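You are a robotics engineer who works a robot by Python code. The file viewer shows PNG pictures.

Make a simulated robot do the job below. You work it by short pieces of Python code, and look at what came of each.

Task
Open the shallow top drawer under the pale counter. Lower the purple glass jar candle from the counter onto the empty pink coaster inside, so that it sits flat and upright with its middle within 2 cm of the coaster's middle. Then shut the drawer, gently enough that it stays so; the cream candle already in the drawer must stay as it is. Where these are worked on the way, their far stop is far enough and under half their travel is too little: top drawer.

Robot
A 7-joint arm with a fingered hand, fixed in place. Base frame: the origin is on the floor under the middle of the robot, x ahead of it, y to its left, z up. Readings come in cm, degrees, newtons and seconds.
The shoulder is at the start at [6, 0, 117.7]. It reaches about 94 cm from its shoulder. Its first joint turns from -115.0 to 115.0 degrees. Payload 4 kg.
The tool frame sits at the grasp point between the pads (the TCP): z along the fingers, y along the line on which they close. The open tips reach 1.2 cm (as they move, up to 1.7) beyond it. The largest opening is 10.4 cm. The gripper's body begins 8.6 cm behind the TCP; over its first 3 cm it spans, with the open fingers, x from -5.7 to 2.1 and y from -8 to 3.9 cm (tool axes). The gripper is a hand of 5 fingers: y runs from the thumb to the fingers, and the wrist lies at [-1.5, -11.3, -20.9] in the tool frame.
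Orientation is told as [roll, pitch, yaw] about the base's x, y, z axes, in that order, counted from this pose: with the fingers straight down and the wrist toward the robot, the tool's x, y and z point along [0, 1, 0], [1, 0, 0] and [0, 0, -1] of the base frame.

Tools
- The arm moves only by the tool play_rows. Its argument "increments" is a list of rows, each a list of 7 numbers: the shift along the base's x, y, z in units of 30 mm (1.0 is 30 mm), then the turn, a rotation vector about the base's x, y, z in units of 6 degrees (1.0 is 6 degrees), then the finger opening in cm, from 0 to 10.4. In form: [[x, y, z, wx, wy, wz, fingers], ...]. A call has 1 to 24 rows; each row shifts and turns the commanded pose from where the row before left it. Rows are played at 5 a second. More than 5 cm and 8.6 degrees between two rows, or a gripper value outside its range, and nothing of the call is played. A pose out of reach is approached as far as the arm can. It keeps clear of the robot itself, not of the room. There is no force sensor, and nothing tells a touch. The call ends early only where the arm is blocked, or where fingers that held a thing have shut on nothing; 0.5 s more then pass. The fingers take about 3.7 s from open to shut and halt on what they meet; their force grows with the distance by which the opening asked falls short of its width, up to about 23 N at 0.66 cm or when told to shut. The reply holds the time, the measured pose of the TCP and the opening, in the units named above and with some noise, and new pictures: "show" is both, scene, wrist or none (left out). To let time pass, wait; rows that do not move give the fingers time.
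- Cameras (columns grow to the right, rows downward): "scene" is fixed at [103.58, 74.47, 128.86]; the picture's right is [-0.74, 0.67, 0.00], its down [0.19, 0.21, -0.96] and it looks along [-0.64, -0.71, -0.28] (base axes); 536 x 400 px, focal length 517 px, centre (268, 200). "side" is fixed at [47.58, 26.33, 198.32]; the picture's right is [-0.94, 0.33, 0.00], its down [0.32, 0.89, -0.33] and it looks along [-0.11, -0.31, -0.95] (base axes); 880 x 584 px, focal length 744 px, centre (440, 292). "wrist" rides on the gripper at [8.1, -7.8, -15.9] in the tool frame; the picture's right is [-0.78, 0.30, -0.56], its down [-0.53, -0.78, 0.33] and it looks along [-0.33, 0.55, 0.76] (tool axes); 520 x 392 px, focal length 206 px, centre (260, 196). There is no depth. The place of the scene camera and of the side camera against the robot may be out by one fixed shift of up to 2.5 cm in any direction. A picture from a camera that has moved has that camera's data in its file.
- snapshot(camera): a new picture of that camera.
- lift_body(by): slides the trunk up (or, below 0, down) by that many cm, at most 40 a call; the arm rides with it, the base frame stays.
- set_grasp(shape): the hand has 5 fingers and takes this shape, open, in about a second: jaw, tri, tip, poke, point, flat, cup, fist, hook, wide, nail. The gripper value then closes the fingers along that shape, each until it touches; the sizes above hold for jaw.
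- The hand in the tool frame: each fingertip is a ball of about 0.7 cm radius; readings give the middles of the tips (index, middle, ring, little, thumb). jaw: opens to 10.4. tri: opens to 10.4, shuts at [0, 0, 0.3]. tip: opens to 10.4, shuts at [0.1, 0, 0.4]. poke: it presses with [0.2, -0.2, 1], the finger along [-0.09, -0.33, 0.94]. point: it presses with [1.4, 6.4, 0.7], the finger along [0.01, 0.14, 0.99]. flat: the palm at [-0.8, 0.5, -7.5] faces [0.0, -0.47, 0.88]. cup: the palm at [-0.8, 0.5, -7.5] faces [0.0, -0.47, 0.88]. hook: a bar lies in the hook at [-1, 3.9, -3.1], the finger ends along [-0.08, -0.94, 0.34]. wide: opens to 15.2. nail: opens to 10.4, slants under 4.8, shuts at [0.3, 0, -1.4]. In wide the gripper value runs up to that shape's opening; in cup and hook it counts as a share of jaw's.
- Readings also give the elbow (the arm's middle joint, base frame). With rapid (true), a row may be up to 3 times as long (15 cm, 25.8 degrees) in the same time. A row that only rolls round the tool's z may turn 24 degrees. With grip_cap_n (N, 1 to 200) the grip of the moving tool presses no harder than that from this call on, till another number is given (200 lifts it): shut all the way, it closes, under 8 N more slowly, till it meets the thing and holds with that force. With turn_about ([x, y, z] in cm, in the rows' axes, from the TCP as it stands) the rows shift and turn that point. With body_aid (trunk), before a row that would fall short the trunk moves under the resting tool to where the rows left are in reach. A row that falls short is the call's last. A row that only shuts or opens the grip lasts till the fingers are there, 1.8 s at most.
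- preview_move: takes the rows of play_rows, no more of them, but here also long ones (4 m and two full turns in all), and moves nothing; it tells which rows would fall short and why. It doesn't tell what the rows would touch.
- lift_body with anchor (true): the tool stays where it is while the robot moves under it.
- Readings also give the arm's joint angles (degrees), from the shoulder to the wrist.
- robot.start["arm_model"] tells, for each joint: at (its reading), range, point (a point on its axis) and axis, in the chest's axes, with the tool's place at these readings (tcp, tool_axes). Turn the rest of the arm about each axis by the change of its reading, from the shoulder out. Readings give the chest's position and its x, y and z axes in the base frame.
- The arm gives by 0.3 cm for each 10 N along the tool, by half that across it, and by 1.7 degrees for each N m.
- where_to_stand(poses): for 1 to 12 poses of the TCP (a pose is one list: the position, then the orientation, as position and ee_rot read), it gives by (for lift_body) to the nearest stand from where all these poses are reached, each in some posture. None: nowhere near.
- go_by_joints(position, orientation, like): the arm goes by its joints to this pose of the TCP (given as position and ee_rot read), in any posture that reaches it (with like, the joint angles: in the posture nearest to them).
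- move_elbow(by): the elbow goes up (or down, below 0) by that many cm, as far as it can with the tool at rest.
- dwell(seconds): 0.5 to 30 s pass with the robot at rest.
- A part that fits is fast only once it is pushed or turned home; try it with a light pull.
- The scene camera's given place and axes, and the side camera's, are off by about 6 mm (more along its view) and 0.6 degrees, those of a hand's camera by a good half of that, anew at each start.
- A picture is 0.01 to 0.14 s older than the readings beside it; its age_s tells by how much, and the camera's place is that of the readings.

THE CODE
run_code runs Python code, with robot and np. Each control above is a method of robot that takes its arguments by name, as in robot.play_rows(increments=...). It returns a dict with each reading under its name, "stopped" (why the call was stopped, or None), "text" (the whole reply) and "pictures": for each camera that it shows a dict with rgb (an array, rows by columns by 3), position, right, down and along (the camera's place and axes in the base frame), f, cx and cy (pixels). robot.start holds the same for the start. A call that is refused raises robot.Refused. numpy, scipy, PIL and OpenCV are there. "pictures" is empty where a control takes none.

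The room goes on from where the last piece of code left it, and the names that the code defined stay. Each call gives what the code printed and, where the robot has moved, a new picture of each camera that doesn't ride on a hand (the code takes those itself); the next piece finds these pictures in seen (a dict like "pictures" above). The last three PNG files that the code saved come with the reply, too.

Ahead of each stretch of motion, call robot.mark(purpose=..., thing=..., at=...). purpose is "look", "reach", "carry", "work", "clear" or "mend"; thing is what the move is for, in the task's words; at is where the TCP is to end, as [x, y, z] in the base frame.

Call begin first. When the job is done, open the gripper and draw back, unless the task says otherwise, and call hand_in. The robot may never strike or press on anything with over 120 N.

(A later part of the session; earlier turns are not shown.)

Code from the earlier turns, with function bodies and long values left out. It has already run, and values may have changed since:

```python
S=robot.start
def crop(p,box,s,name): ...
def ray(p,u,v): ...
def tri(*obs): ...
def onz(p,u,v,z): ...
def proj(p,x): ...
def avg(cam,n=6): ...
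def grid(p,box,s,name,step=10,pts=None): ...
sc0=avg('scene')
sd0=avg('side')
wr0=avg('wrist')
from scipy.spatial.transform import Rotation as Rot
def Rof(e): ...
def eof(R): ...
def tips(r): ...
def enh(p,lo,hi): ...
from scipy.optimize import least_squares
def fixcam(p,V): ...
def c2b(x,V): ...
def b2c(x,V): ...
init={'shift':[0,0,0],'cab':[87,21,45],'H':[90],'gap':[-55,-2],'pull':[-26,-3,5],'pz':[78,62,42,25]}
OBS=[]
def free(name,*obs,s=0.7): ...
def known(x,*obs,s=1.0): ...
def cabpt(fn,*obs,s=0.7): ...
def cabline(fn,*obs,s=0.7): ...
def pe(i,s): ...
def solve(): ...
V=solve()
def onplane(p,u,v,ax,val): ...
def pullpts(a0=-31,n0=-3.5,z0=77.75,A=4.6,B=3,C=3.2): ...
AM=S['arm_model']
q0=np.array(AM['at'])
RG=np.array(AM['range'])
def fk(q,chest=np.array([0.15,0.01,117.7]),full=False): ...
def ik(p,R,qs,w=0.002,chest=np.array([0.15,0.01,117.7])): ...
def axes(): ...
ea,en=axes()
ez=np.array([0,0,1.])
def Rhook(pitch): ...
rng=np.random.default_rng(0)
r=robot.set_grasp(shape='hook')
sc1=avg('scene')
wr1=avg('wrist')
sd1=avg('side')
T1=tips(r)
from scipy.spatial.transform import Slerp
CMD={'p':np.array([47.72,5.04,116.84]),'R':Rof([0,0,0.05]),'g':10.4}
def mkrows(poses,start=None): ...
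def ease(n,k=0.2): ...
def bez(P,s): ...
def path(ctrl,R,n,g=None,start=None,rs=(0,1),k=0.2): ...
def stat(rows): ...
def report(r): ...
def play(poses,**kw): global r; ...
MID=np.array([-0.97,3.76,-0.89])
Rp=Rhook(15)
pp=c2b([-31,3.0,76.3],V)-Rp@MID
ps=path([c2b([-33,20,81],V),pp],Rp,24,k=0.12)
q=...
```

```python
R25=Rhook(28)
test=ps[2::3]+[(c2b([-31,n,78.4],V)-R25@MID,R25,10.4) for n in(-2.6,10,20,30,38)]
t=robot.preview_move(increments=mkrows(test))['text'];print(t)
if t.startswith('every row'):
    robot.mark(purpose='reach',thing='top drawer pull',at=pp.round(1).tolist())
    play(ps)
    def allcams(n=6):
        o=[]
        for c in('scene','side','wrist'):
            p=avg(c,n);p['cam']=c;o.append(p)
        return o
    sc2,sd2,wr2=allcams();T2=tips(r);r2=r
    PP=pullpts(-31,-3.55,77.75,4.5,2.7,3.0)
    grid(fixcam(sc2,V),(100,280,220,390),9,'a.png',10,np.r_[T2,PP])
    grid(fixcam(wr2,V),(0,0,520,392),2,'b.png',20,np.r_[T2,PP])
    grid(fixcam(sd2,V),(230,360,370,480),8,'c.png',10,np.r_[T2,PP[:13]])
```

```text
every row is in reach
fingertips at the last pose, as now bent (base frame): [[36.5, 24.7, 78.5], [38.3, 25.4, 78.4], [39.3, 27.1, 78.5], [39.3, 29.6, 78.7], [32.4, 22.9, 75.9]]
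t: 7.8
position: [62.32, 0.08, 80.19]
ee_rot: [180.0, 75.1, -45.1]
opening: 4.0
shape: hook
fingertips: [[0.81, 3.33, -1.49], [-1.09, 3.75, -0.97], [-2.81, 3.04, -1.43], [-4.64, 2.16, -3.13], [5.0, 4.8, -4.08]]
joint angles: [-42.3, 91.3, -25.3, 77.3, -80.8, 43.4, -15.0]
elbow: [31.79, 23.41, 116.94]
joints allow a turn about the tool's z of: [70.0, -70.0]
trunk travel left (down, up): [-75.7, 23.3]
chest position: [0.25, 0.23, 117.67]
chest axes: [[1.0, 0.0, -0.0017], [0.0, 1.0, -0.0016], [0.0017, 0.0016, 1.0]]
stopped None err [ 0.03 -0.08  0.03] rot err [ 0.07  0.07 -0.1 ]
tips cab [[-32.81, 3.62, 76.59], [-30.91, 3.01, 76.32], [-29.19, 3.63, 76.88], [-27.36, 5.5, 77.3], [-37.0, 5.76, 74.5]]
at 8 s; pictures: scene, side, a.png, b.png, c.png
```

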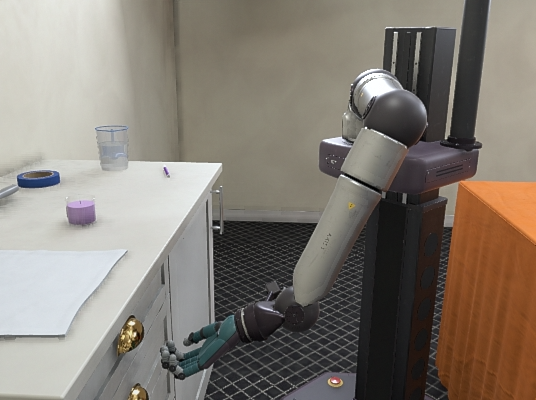

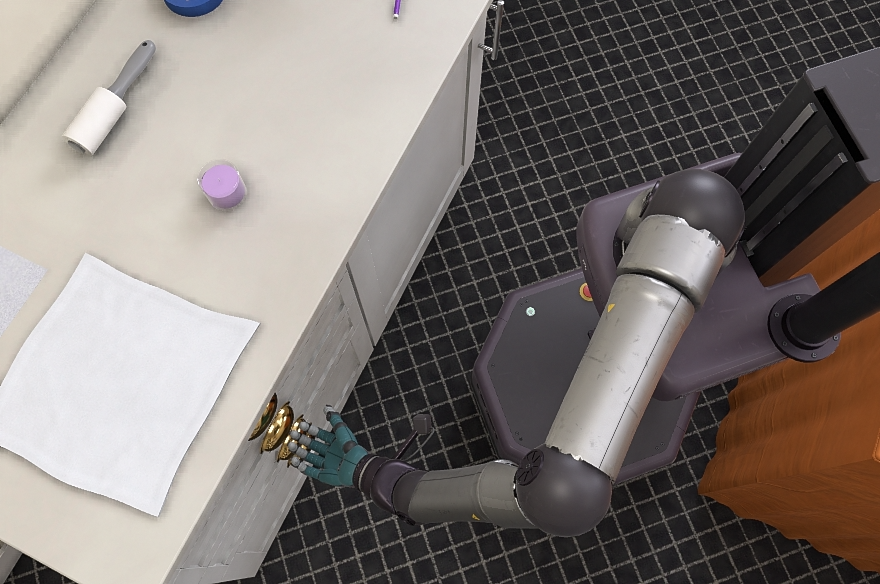

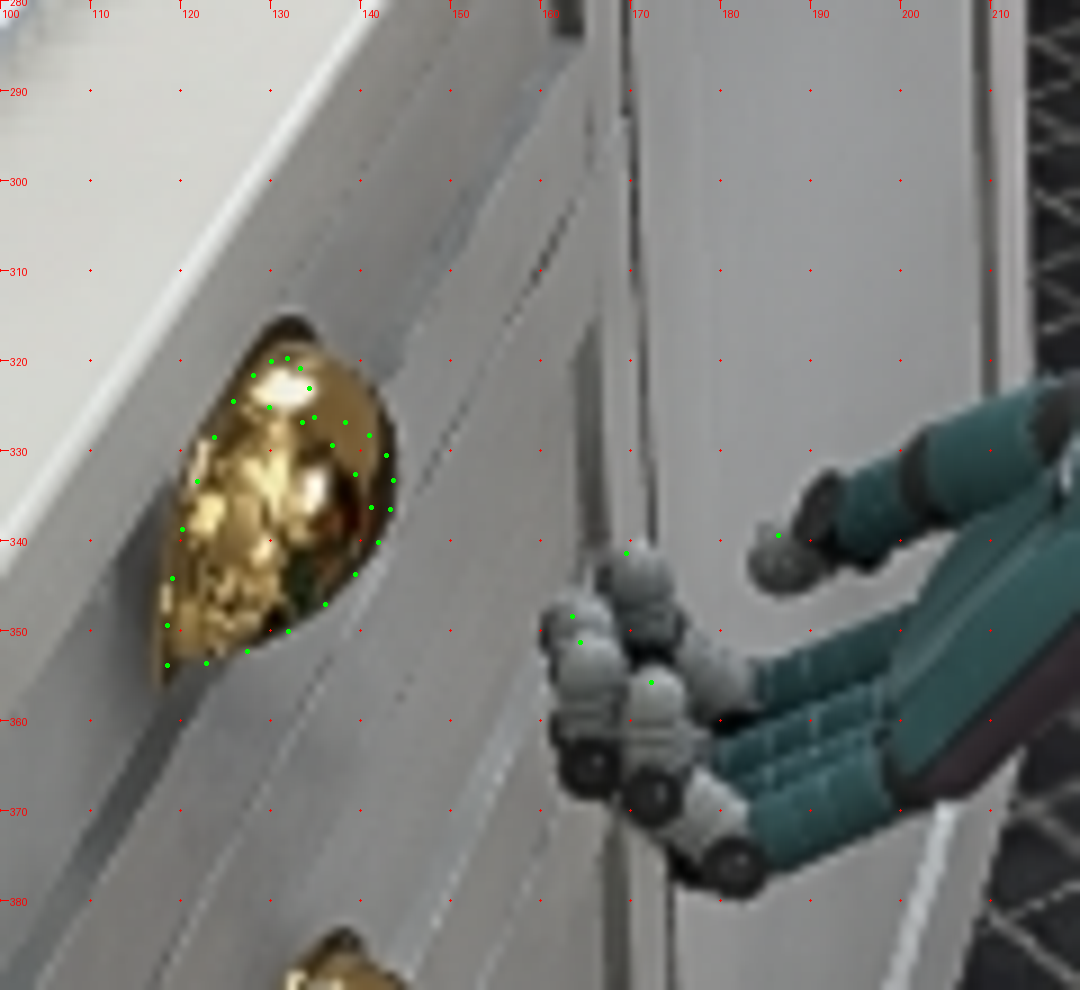

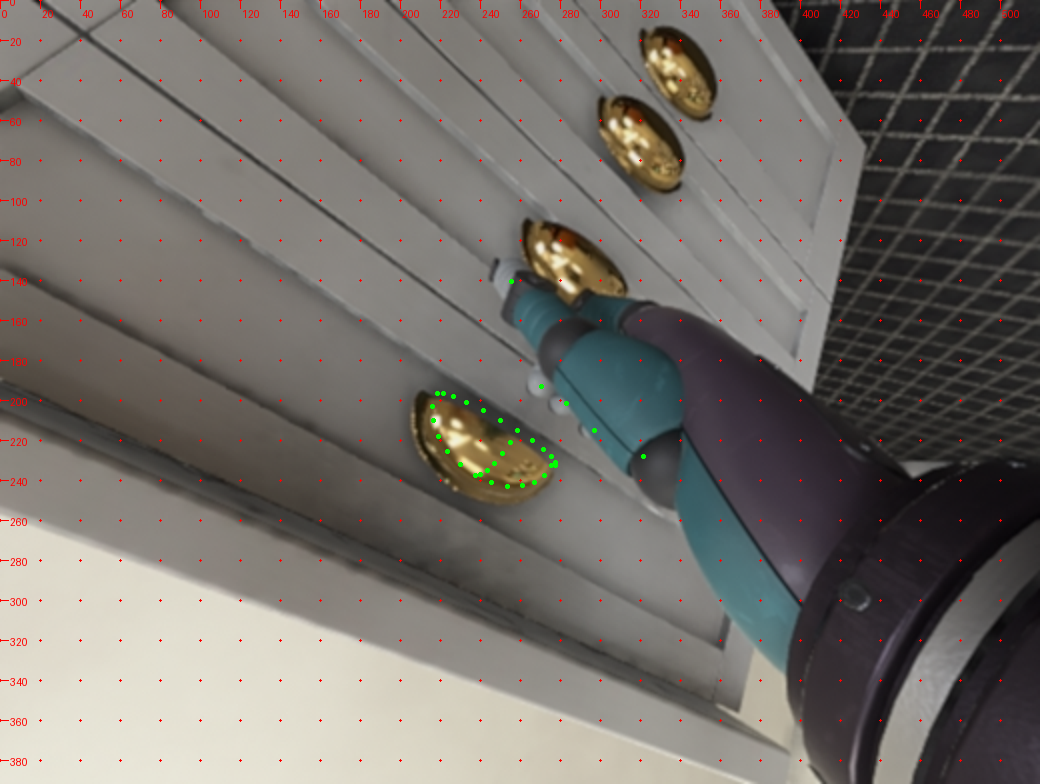

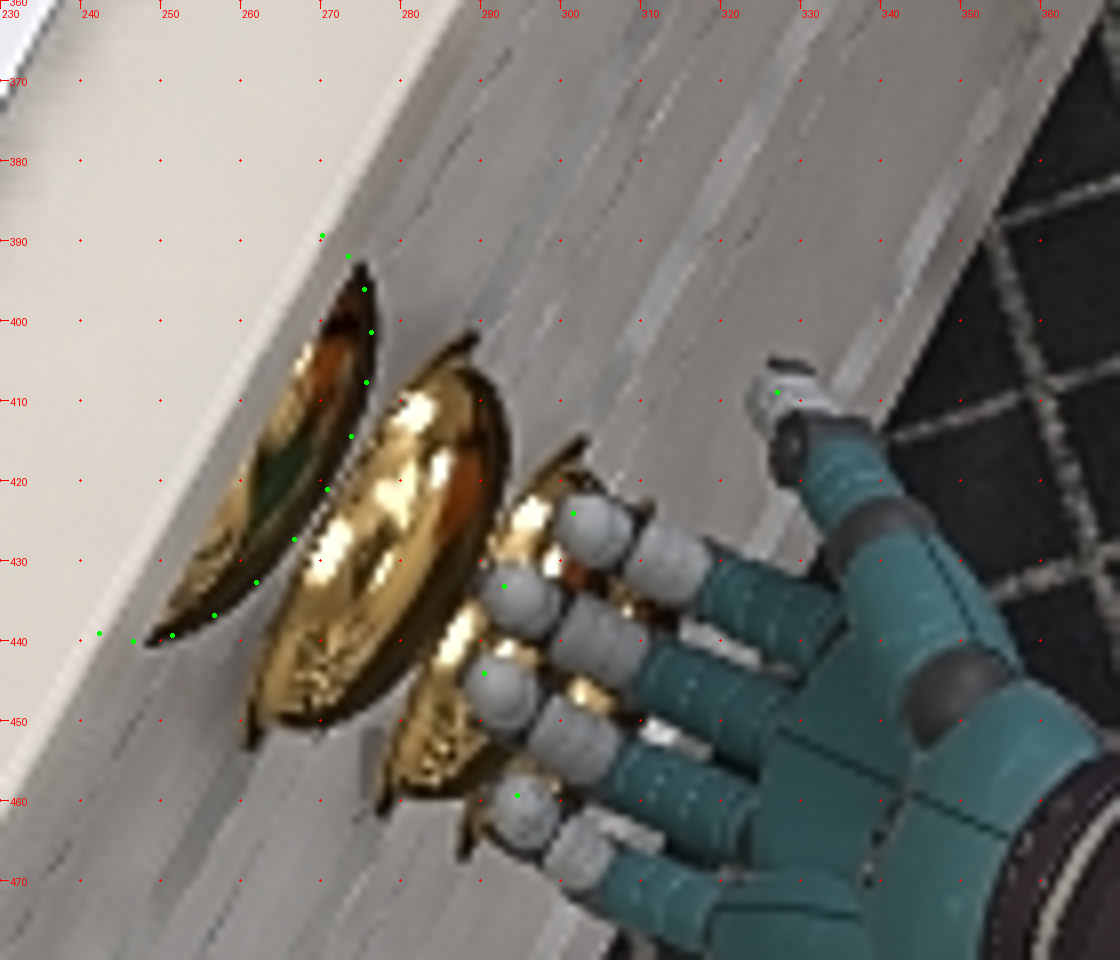

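```python
grid(enh(wr2,0,200),(190,160,310,270),9,'a.png',10)
grid(enh(wr2,40,170),(0,0,160,120),7,'b.png',10)
grid(enh(wr2,0,200),(250,0,450,392),4,'c.png',10)
```

```text
at 8 s; pictures: a.png, b.png, c.png
```

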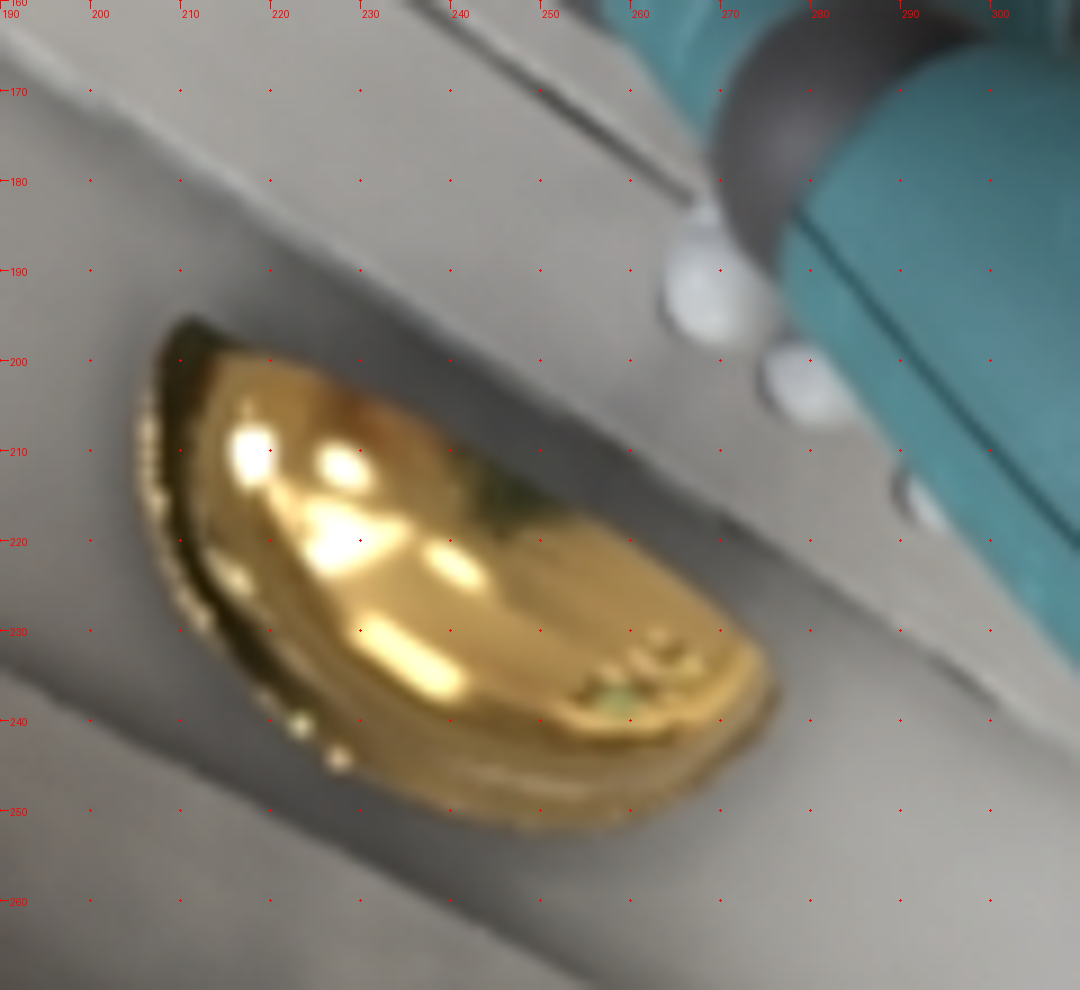

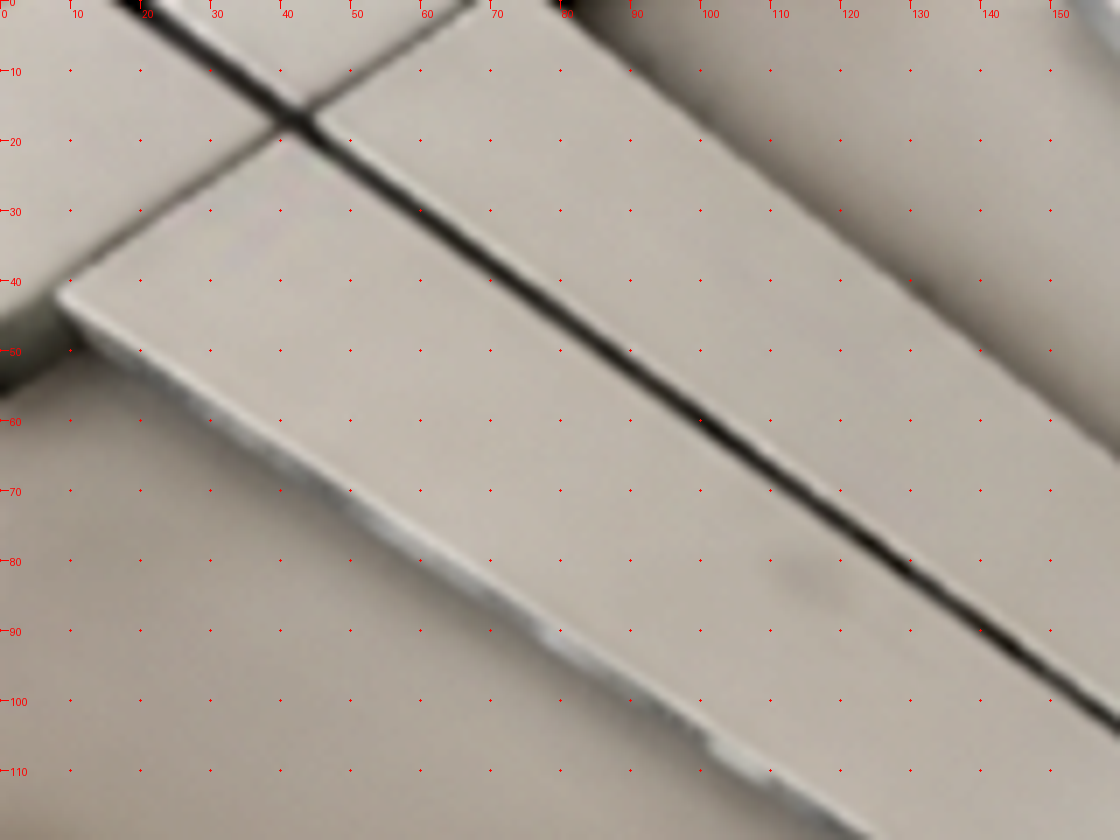

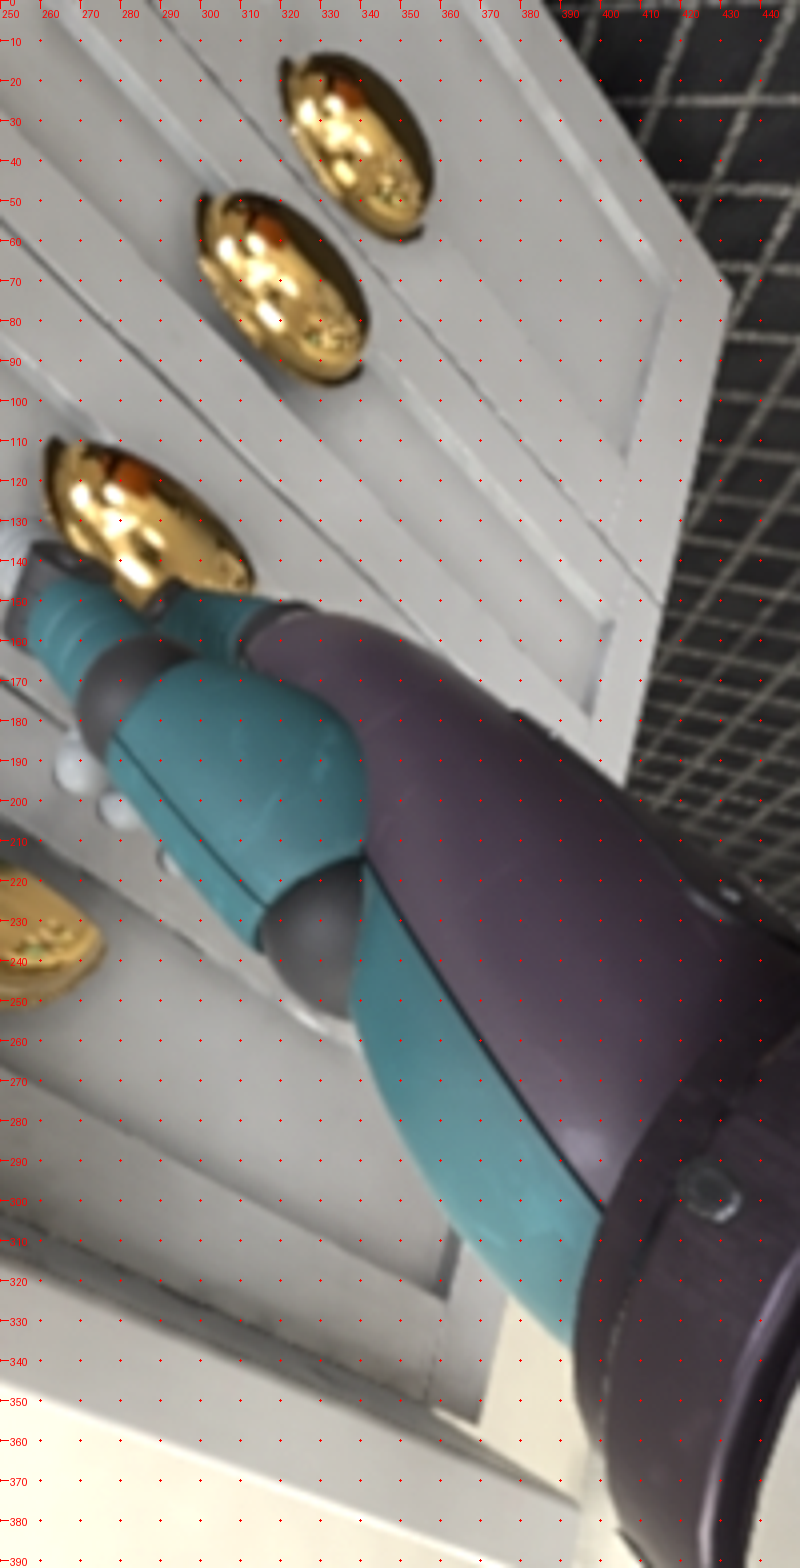

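```python
cabpt(pe(0,-1),(wr2,211,195));cabpt(pe(0,1),(wr2,277,236))
cabpt(pe(1,-1),(wr2,263.5,109));cabpt(pe(2,-1),(wr2,301,48));cabpt(pe(2,1),(wr2,340.7,92));cabpt(pe(3,-1),(wr2,321,14.3));cabpt(pe(3,1),(wr2,356,58))
init['fr']=[-3.0,-56,-5,76.2,82,72.6] # frame n, a far, a near, z low, z up, z gap
F=lambda V:V['fr']
cabpt(lambda V:[F(V)[1],F(V)[0],F(V)[3]],(wr2,7.5,41.5),(sc0,165,284));
cabpt(lambda V:[F(V)[1],F(V)[0],F(V)[3]],(wr1,254,299.5),s=1)
cabpt(lambda V:[F(V)[1],F(V)[0],F(V)[5]],(wr2,42,17))
cabpt(lambda V:[F(V)[2],F(V)[0],F(V)[4]],(wr2,361.5,324.7));cabpt(lambda V:[F(V)[2],F(V)[0],F(V)[4]],(wr1,206.5,131),s=1.2)
cabpt(lambda V:[F(V)[2],F(V)[0],F(V)[3]],(wr1,200.5,140),s=1.2)
cabpt(lambda V:[F(V)[1],F(V)[0],F(V)[4]],(sc0,163.7,262),s=1.2)
cabline(lambda V:[[0,F(V)[0],F(V)[5]],[-60,F(V)[0],F(V)[5]]],(wr2,160,103),(wr2,266,182),(sc0,112,398),(sc0,160,310),(sc2,161,307.5))
cabline(lambda V:[[0,F(V)[0],F(V)[4]],[-60,F(V)[0],F(V)[4]]],(wr2,190,234),(wr2,256,269.5),(wr2,0,134))
cabline(lambda V:[[0,F(V)[0],F(V)[3]],[-60,F(V)[0],F(V)[3]]],(wr2,270,217),(wr2,300,237))
cabline(lambda V:[[0,0,V['H'][0]],[-100,0,V['H'][0]]],(wr2,250,346),(wr2,0,256),s=2)
OBS.append((wr1,273.3,239.7,lambda V:V['cl1'],0.7))
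known(T2[0],(sc2,171,344.3),(sd2,304,426),(wr2,269,192.7));known(T2[1],(sc2,164.5,349.5),(sd2,294.7,434.7),(wr2,280,202.3))
known(T2[2],(sc2,165.7,354),(sd2,292.7,446.3));known(T2[3],(sc2,172.7,357.7),(sd2,295.7,461.3));known(T2[4],(sc2,187,342.2),(sd2,328,409.3))
known(T1[0],(sc1,231.7,108.3),(wr1,269,192));known(T1[4],(sc1,240,94),(sd1,333,423))
for k in V: init[k]=list(V[k])
V=solve();ea,en=axes()
z0=V['pz'][0]
for uv in [(143.8,332),(143,339),(140,344),(135,348.5),(128,351.7)]: print('rim sc',onplane(sc0,*uv,2,z0))
for uv in [(275.5,393),(277.5,402),(275.5,412),(271,420),(265,429),(257,437),(248.5,440.5)]: print('rim sd',onplane(sd0,*uv,2,z0))
for uv in [(214.5,199),(225,200.7),(240,207.3),(255,217),(270,228.3),(274.5,233)]: print('rim wr',onplane(wr2,*uv,2,z0))
```

```text
shift [-1.12 -1.51 -0.42] [0.37 0.36 0.43]
cab [87.02 20.32 44.99] [0.11 0.1  0.15]
H [89.78] [0.08]
gap [-61.41  -3.53] [0.27 0.21]
pull [-30.91  -3.56   5.15] [0.11 0.1  0.04]
pz [77.97 63.53 49.06 38.87] [0.07 0.17 0.23 0.29]
scene_r [-0.04 -0.49 -0.54] [0.15 0.16 0.12]
scene_t [-0.26  0.35 -0.06] [0.32 0.39 0.41]
side_r [-0.23 -0.14 -0.14] [0.09 0.11 0.13]
side_t [ 0.35 -0.2  -0.74] [0.34 0.32 0.51]
wrist_r [-0.29  0.56 -0.23] [0.08 0.09 0.08]
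wrist_t [-0.06  0.22  0.35] [0.06 0.06 0.11]
cl1 [ 61.43 -14.21  90.44] [0.1  0.13 0.16]
cl2 [82.12  8.18 90.4 ] [0.1  0.11 0.13]
wax [ 60.76 -37.37  94.11] [0.15 0.26 0.26]
estop [ -8.18 -18.83  26.09] [0.74 0.68 1.24]
led [ 15.41   8.83 103.09] [0.17 0.15 0.2 ]
hb [  3.22 -63.12  66.02] [0.38 0.57 0.61]
pen [ 24.31 -60.79  90.3 ] [0.27 0.47 0.44]
fr [ -3.51 -57.25  -5.03  76.18  82.92  72.41] [0.13 0.22 0.28 0.08 0.06 0.1 ]
res [-0.2 -0.1 -0.   0.4 -0.3 -0.2  0.3  0.2 -0.   0.3  0.   0.2 -0.   0.2  0.5  0.2  0.1  0.  -0.1 -0.1  0.2  0.  -0.1 -0.1  0.4  0.1 -0.2 -0.1 -0.3 -0.1  0.2
  0.1 -0.5 -0.2 -0.8  0.  -0.4  0.7 -0.2 -0.1 -0.9  0.6 -0.6 -0.2 -0.9  0.2 -1.2  0.4  2.  -3.   0.4 -0.2  0.1  0.7  0.  -0.3 -0.8  0.2 -0.5  0.3 -0.2  0.2
 -0.  -0.7 -0.1  0.1 -0.3  0.5  0.2  0.7  0.2  0.2 -0.6 -0.5  0.3  0.7  0.2  0.2  0.3 -0.3 -0.2 -0.7  0.4  0.3  0.2  0.1 -0.  -0.2 -0.4  0.3 -0.1 -0.1 -0.4
 -0.2  0.1  0.3  0.1  0.3 -0.1 -0.1 -0.9  0.4  0.1 -0.  -0.1  0.3  0.3  0.6 -0.6  0.4  1.9 -2.3  0.4  0.  -0.1 -4.6  0.1  0.6 -0.8 -1.  -1.6 -0.5  1.4  0.4
 -0.3  0.9 -1.  -0.1  2.8 -0.4 -0.6 -0.8 -1.5 -0.8  0.4 -0.  -0.4 -0.6  0.2 -0.9 -0.1  0.9  0.1  0.3 -0.1 -0.5  0.5  0.4  1.5  0.  -0.1 -0.7  0.1 -0.2  0.
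  1.1  0.7 -0.4 -0.8  0.3  0.  -0.1  0.2 -0.4  0.2  0.4 -0.3  0.9 -0.5 -1.1 -0.  -0.5  0.3 -0.3 -0.8 -0.8 -0.9  0.2  0.1 -0.9 -1.2 -0.3 -0.1 -1.2 -1.3 -0.7
  1.  -0.1 -0.6 -0.3 -0.3  1.  -0.6 -1.2 -1.3  2.6 -1.1 -0.3  1.1  1.1]
rim sc [-33.75  -1.37  77.97]
rim sc [-31.43  -0.82  77.97]
rim sc [-29.81  -0.88  77.97]
rim sc [-28.37  -1.32  77.97]
rim sc [-27.33  -2.21  77.97]
rim sd [-35.23  -2.49  77.97]
rim sd [-34.08  -1.46  77.97]
rim sd [-32.52  -0.94  77.97]
rim sd [-31.07  -0.96  77.97]
rim sd [-29.4   -1.11  77.97]
rim sd [-27.73  -1.63  77.97]
rim sd [-26.66  -2.58  77.97]
rim wr [-35.31  -4.37  77.97]
rim wr [-34.55  -2.36  77.97]
rim wr [-32.95  -1.26  77.97]
rim wr [-30.78  -1.3   77.97]
rim wr [-28.03  -1.96  77.97]
rim wr [-26.74  -2.74  77.97]
at 8 s; pictures: none, as the robot has not moved
```

```python
MID=np.array([-1.03,3.75,-0.93]);A0=-30.9
Rh=Rhook(20)
def hookp(n,z,R=None,a=None): 
    R=Rh if R is None else R
    return c2b([A0+0.05 if a is None else a,n,z],V)-R@MID
robot.mark(purpose='reach',thing='top drawer pull',at=hookp(-2.75,78.4).round(1).tolist())
ps=path([hookp(-2.75,76.3)],Rh,8,k=0.3);stat(mkrows(ps));play(ps)
def look(n=4,dn=0):
    global sc,sd,wr,TT
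    sc,sd,wr=allcams(n);TT=tips(r)
    PP=pullpts(A0,-3.55+dn,77.95,4.5,2.65,3.0)
    c=c2b([A0,-1+dn,78],V)
    for p,w,h,s,nm in((sc,50,45,9,'a'),(wr,80,70,6,'b'),(sd,60,55,7,'c')):
        q=fixcam(p,V);u,v=proj(q,c).astype(int);grid(q,(u-w,v-h,u+w,v+h),s,nm+'.png',10,np.r_[TT,PP[:13]])
look()
```

```text
8 max cm 0.92 max deg 0.82
t: 9.9
position: [65.94, -3.96, 80.3]
ee_rot: [179.8, 69.9, -45.3]
opening: 4.0
shape: hook
fingertips: [[0.81, 3.33, -1.49], [-1.09, 3.75, -0.97], [-2.81, 3.04, -1.43], [-4.64, 2.16, -3.13], [5.0, 4.8, -4.08]]
joint angles: [-37.0, 96.2, -28.7, 69.9, -82.9, 44.9, -15.4]
elbow: [33.87, 21.19, 113.92]
joints allow a turn about the tool's z of: [50.0, -50.0]
trunk travel left (down, up): [-75.7, 23.3]
chest position: [0.2, 0.13, 117.61]
chest axes: [[1.0, 0.0, -0.0018], [0.0, 1.0, -0.0015], [0.0018, 0.0015, 1.0]]
stopped None err [-0.18 -0.08  0.16] rot err [-0.12 -0.02 -0.1 ]
tips cab [[-32.88, -2.01, 76.66], [-30.98, -2.65, 76.44], [-29.26, -1.98, 76.95], [-27.43, -0.08, 77.19], [-37.07, -0.08, 74.4]]
at 10 s; pictures: scene, side, a.png, b.png, c.png
```

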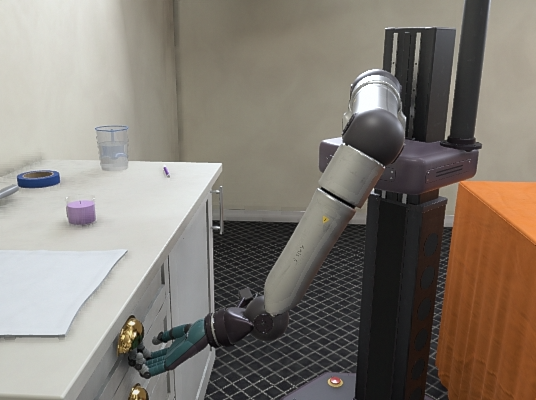

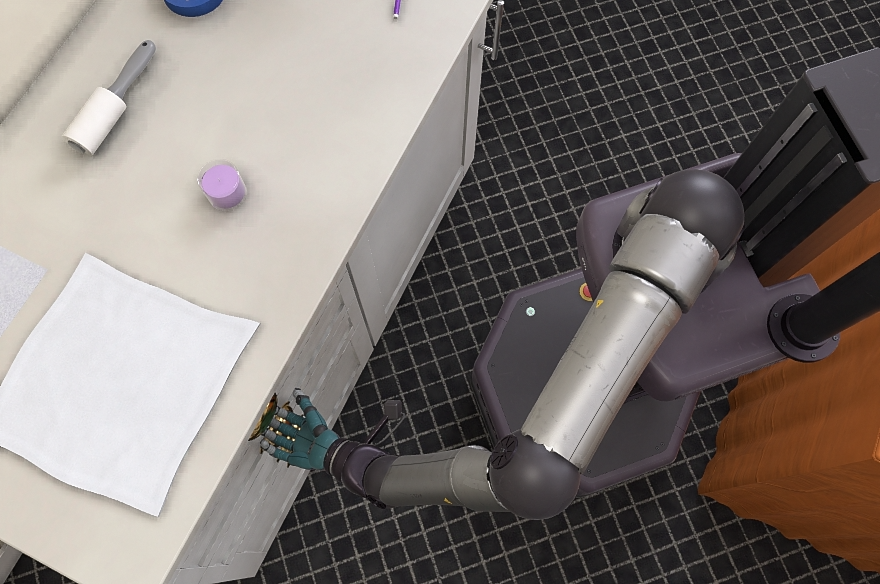

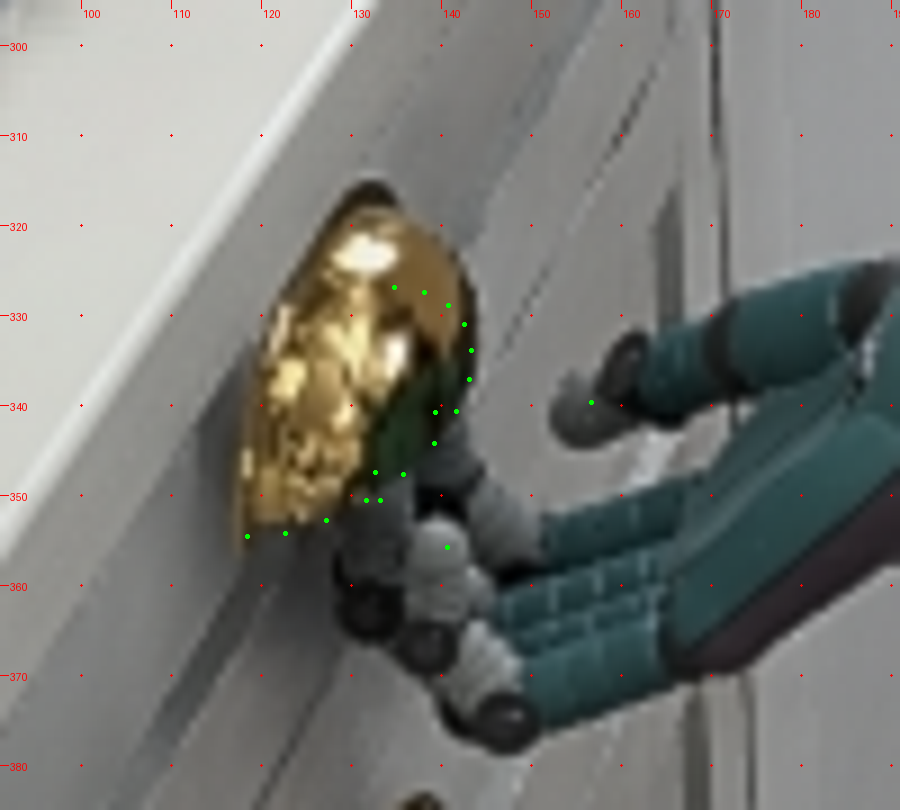

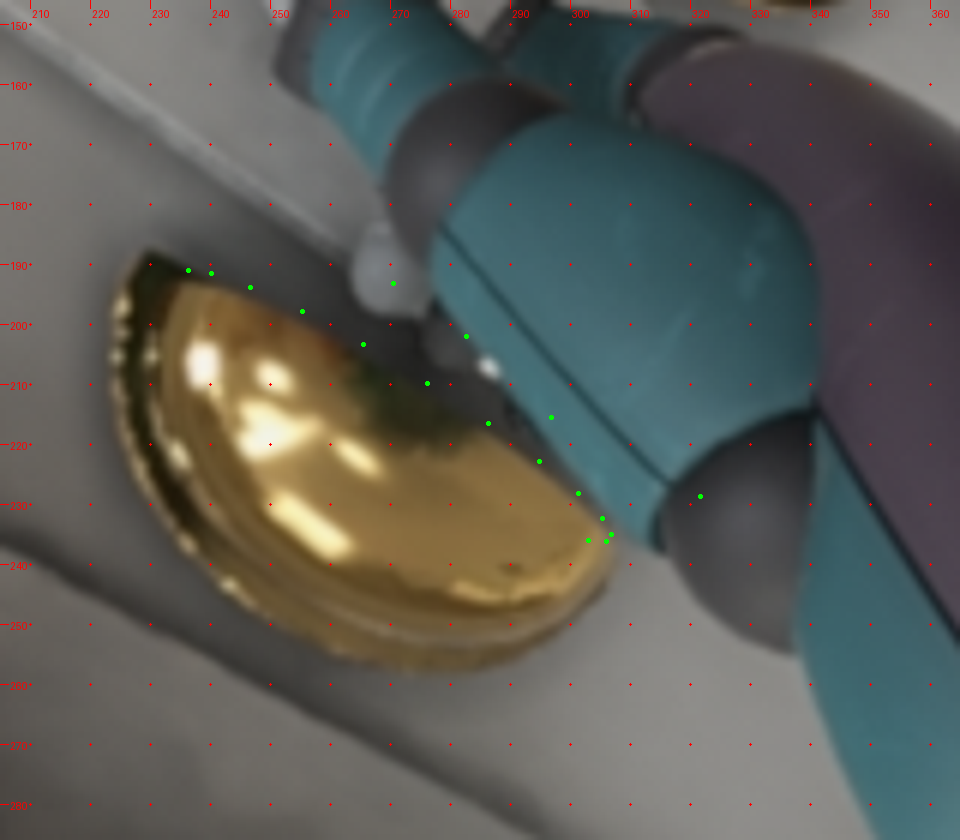

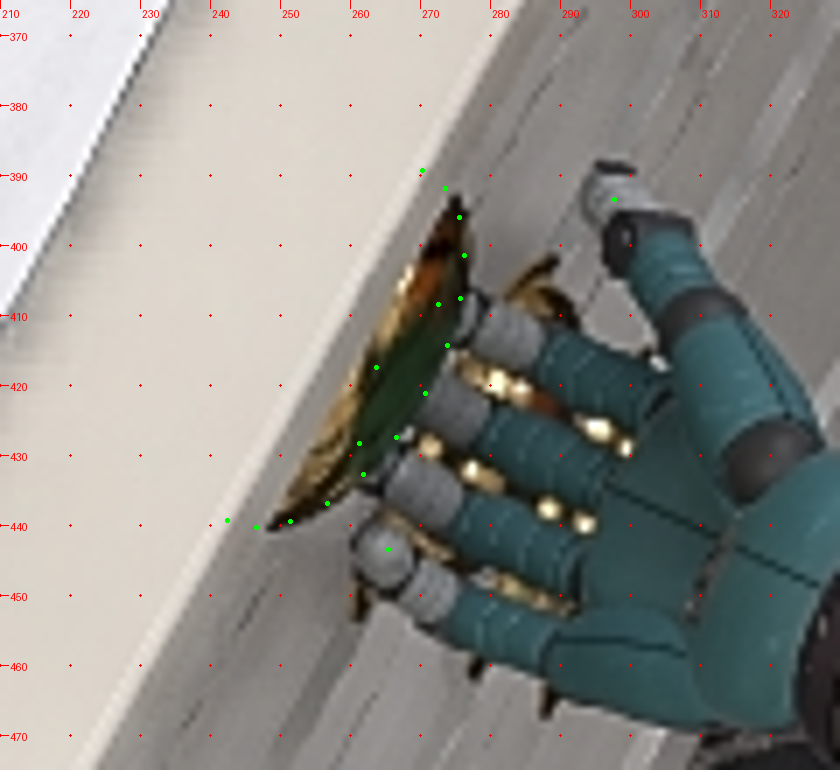

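```python
ps=path([hookp(-3.0,76.7),hookp(-3.0,78.25)],Rh,6,k=0.3);stat(mkrows(ps));play(ps);look()
```

```text
6 max cm 0.54 max deg 0.0
t: 11.7
position: [65.89, -3.9, 81.38]
ee_rot: [175.8, 70.3, -48.6]
opening: 4.0
shape: hook
fingertips: [[0.81, 3.33, -1.49], [-1.09, 3.75, -0.97], [-2.81, 3.04, -1.43], [-4.84, 2.66, -2.98], [5.0, 4.8, -4.08]]
joint angles: [-37.8, 94.0, -29.1, 72.8, -83.4, 43.8, -16.2]
elbow: [33.87, 21.4, 115.38]
joints allow a turn about the tool's z of: [70.0, -60.0]
trunk travel left (down, up): [-75.7, 23.3]
chest position: [0.33, 0.23, 117.61]
chest axes: [[1.0, 0.0002, -0.0029], [-0.0002, 1.0, -0.0019], [0.0029, 0.0019, 1.0]]
stopped None err [-0.41  0.15 -0.71] rot err [-0.76  1.24  0.36]
tips cab [[-32.96, -1.91, 77.76], [-31.07, -2.53, 77.5], [-29.34, -1.85, 77.97], [-27.32, -0.25, 77.75], [-37.22, 0.0, 75.61]]
at 12 s; pictures: scene, side, a.png, b.png, c.png
```

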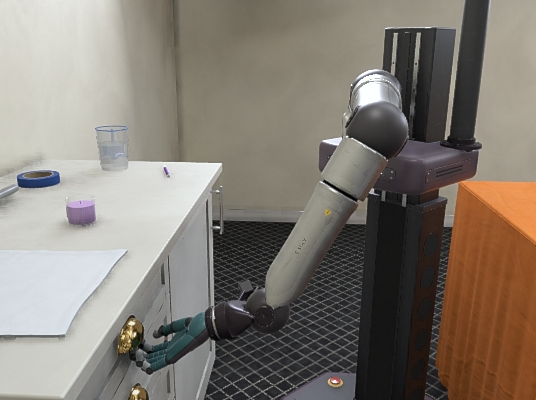

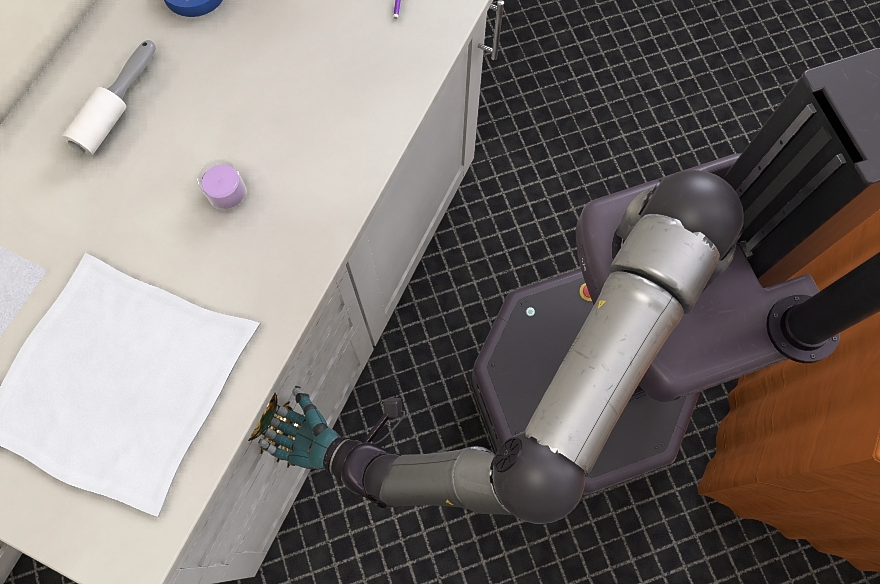

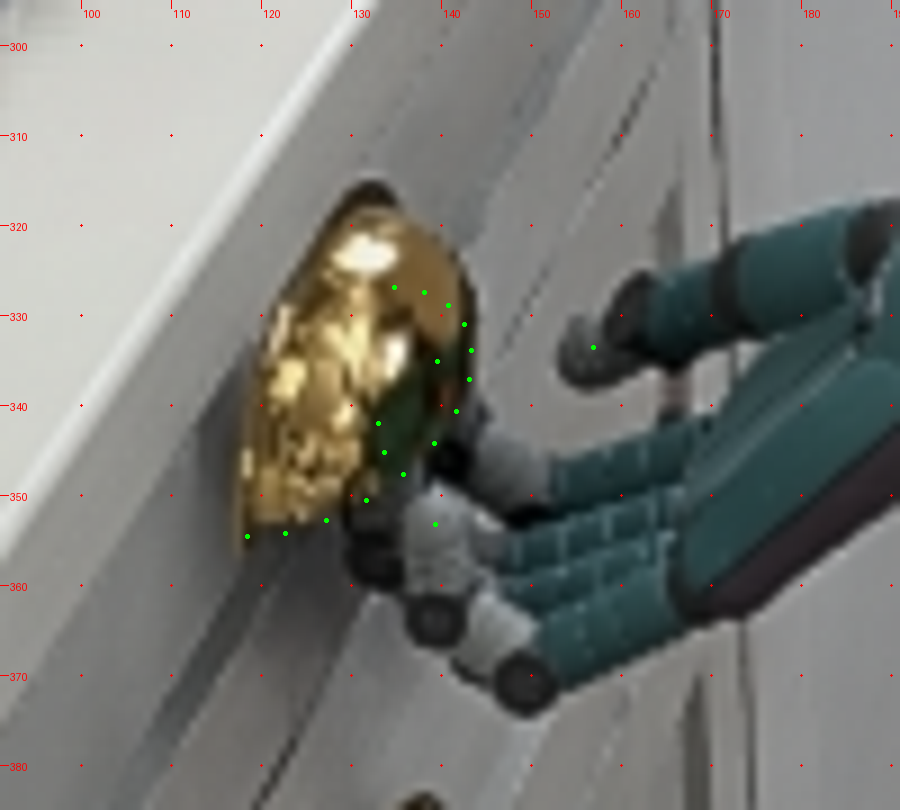

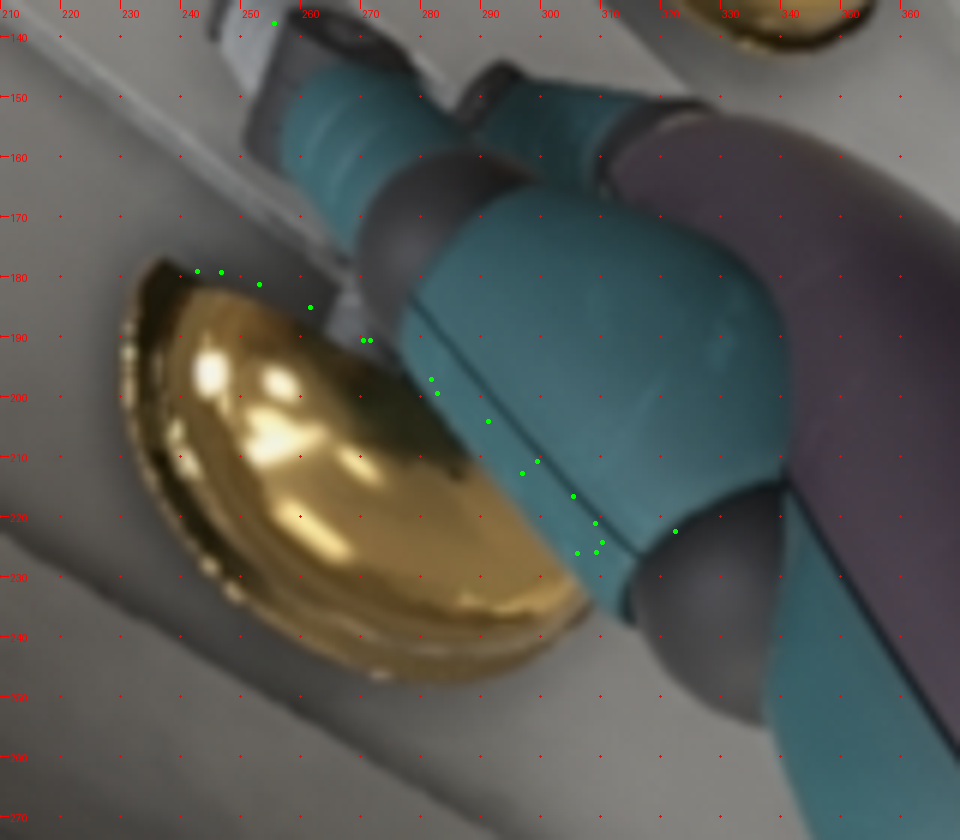

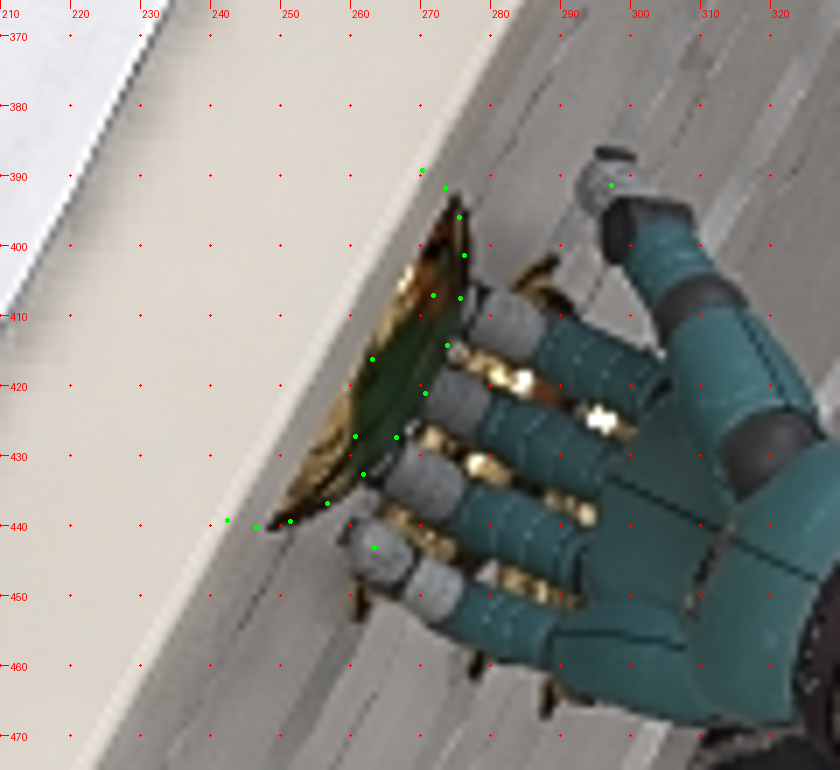

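```python
RING=np.array([-2.81,3.04,-1.43])
Ry=Rot.from_rotvec([0,0,5],degrees=True).as_matrix()@Rh
pt=c2b([-29.2,-1.9,78.75],V)-Ry@RING
robot.mark(purpose='reach',thing='top drawer pull',at=pt.round(1).tolist())
ps=path([pt],Ry,4,k=0.3);stat(mkrows(ps));play(ps);look()
```

```text
4 max cm 0.06 max deg 1.65
t: 13.2
position: [65.97, -4.01, 81.28]
ee_rot: [174.9, 70.1, -45.6]
opening: 4.0
shape: hook
fingertips: [[0.81, 3.33, -1.49], [-1.09, 3.75, -0.97], [-2.81, 3.04, -1.43], [-4.73, 2.46, -2.8], [5.0, 4.8, -4.08]]
joint angles: [-40.1, 95.0, -32.1, 76.1, -89.0, 40.7, -9.1]
elbow: [32.56, 22.79, 114.39]
joints allow a turn about the tool's z of: [90.0, -70.0]
trunk travel left (down, up): [-75.7, 23.3]
chest position: [0.65, 0.21, 117.6]
chest axes: [[1.0, -0.0001, -0.0049], [0.0001, 1.0, -0.0016], [0.0049, 0.0016, 1.0]]
stopped None err [-0.16  0.01 -0.82] rot err [-1.21  1.26 -0.79]
tips cab [[-33.02, -2.12, 77.67], [-31.09, -2.61, 77.39], [-29.41, -1.81, 77.85], [-27.6, -0.19, 77.87], [-37.41, -0.5, 75.53]]
at 13 s; pictures: scene, side, a.png, b.png, c.png
```

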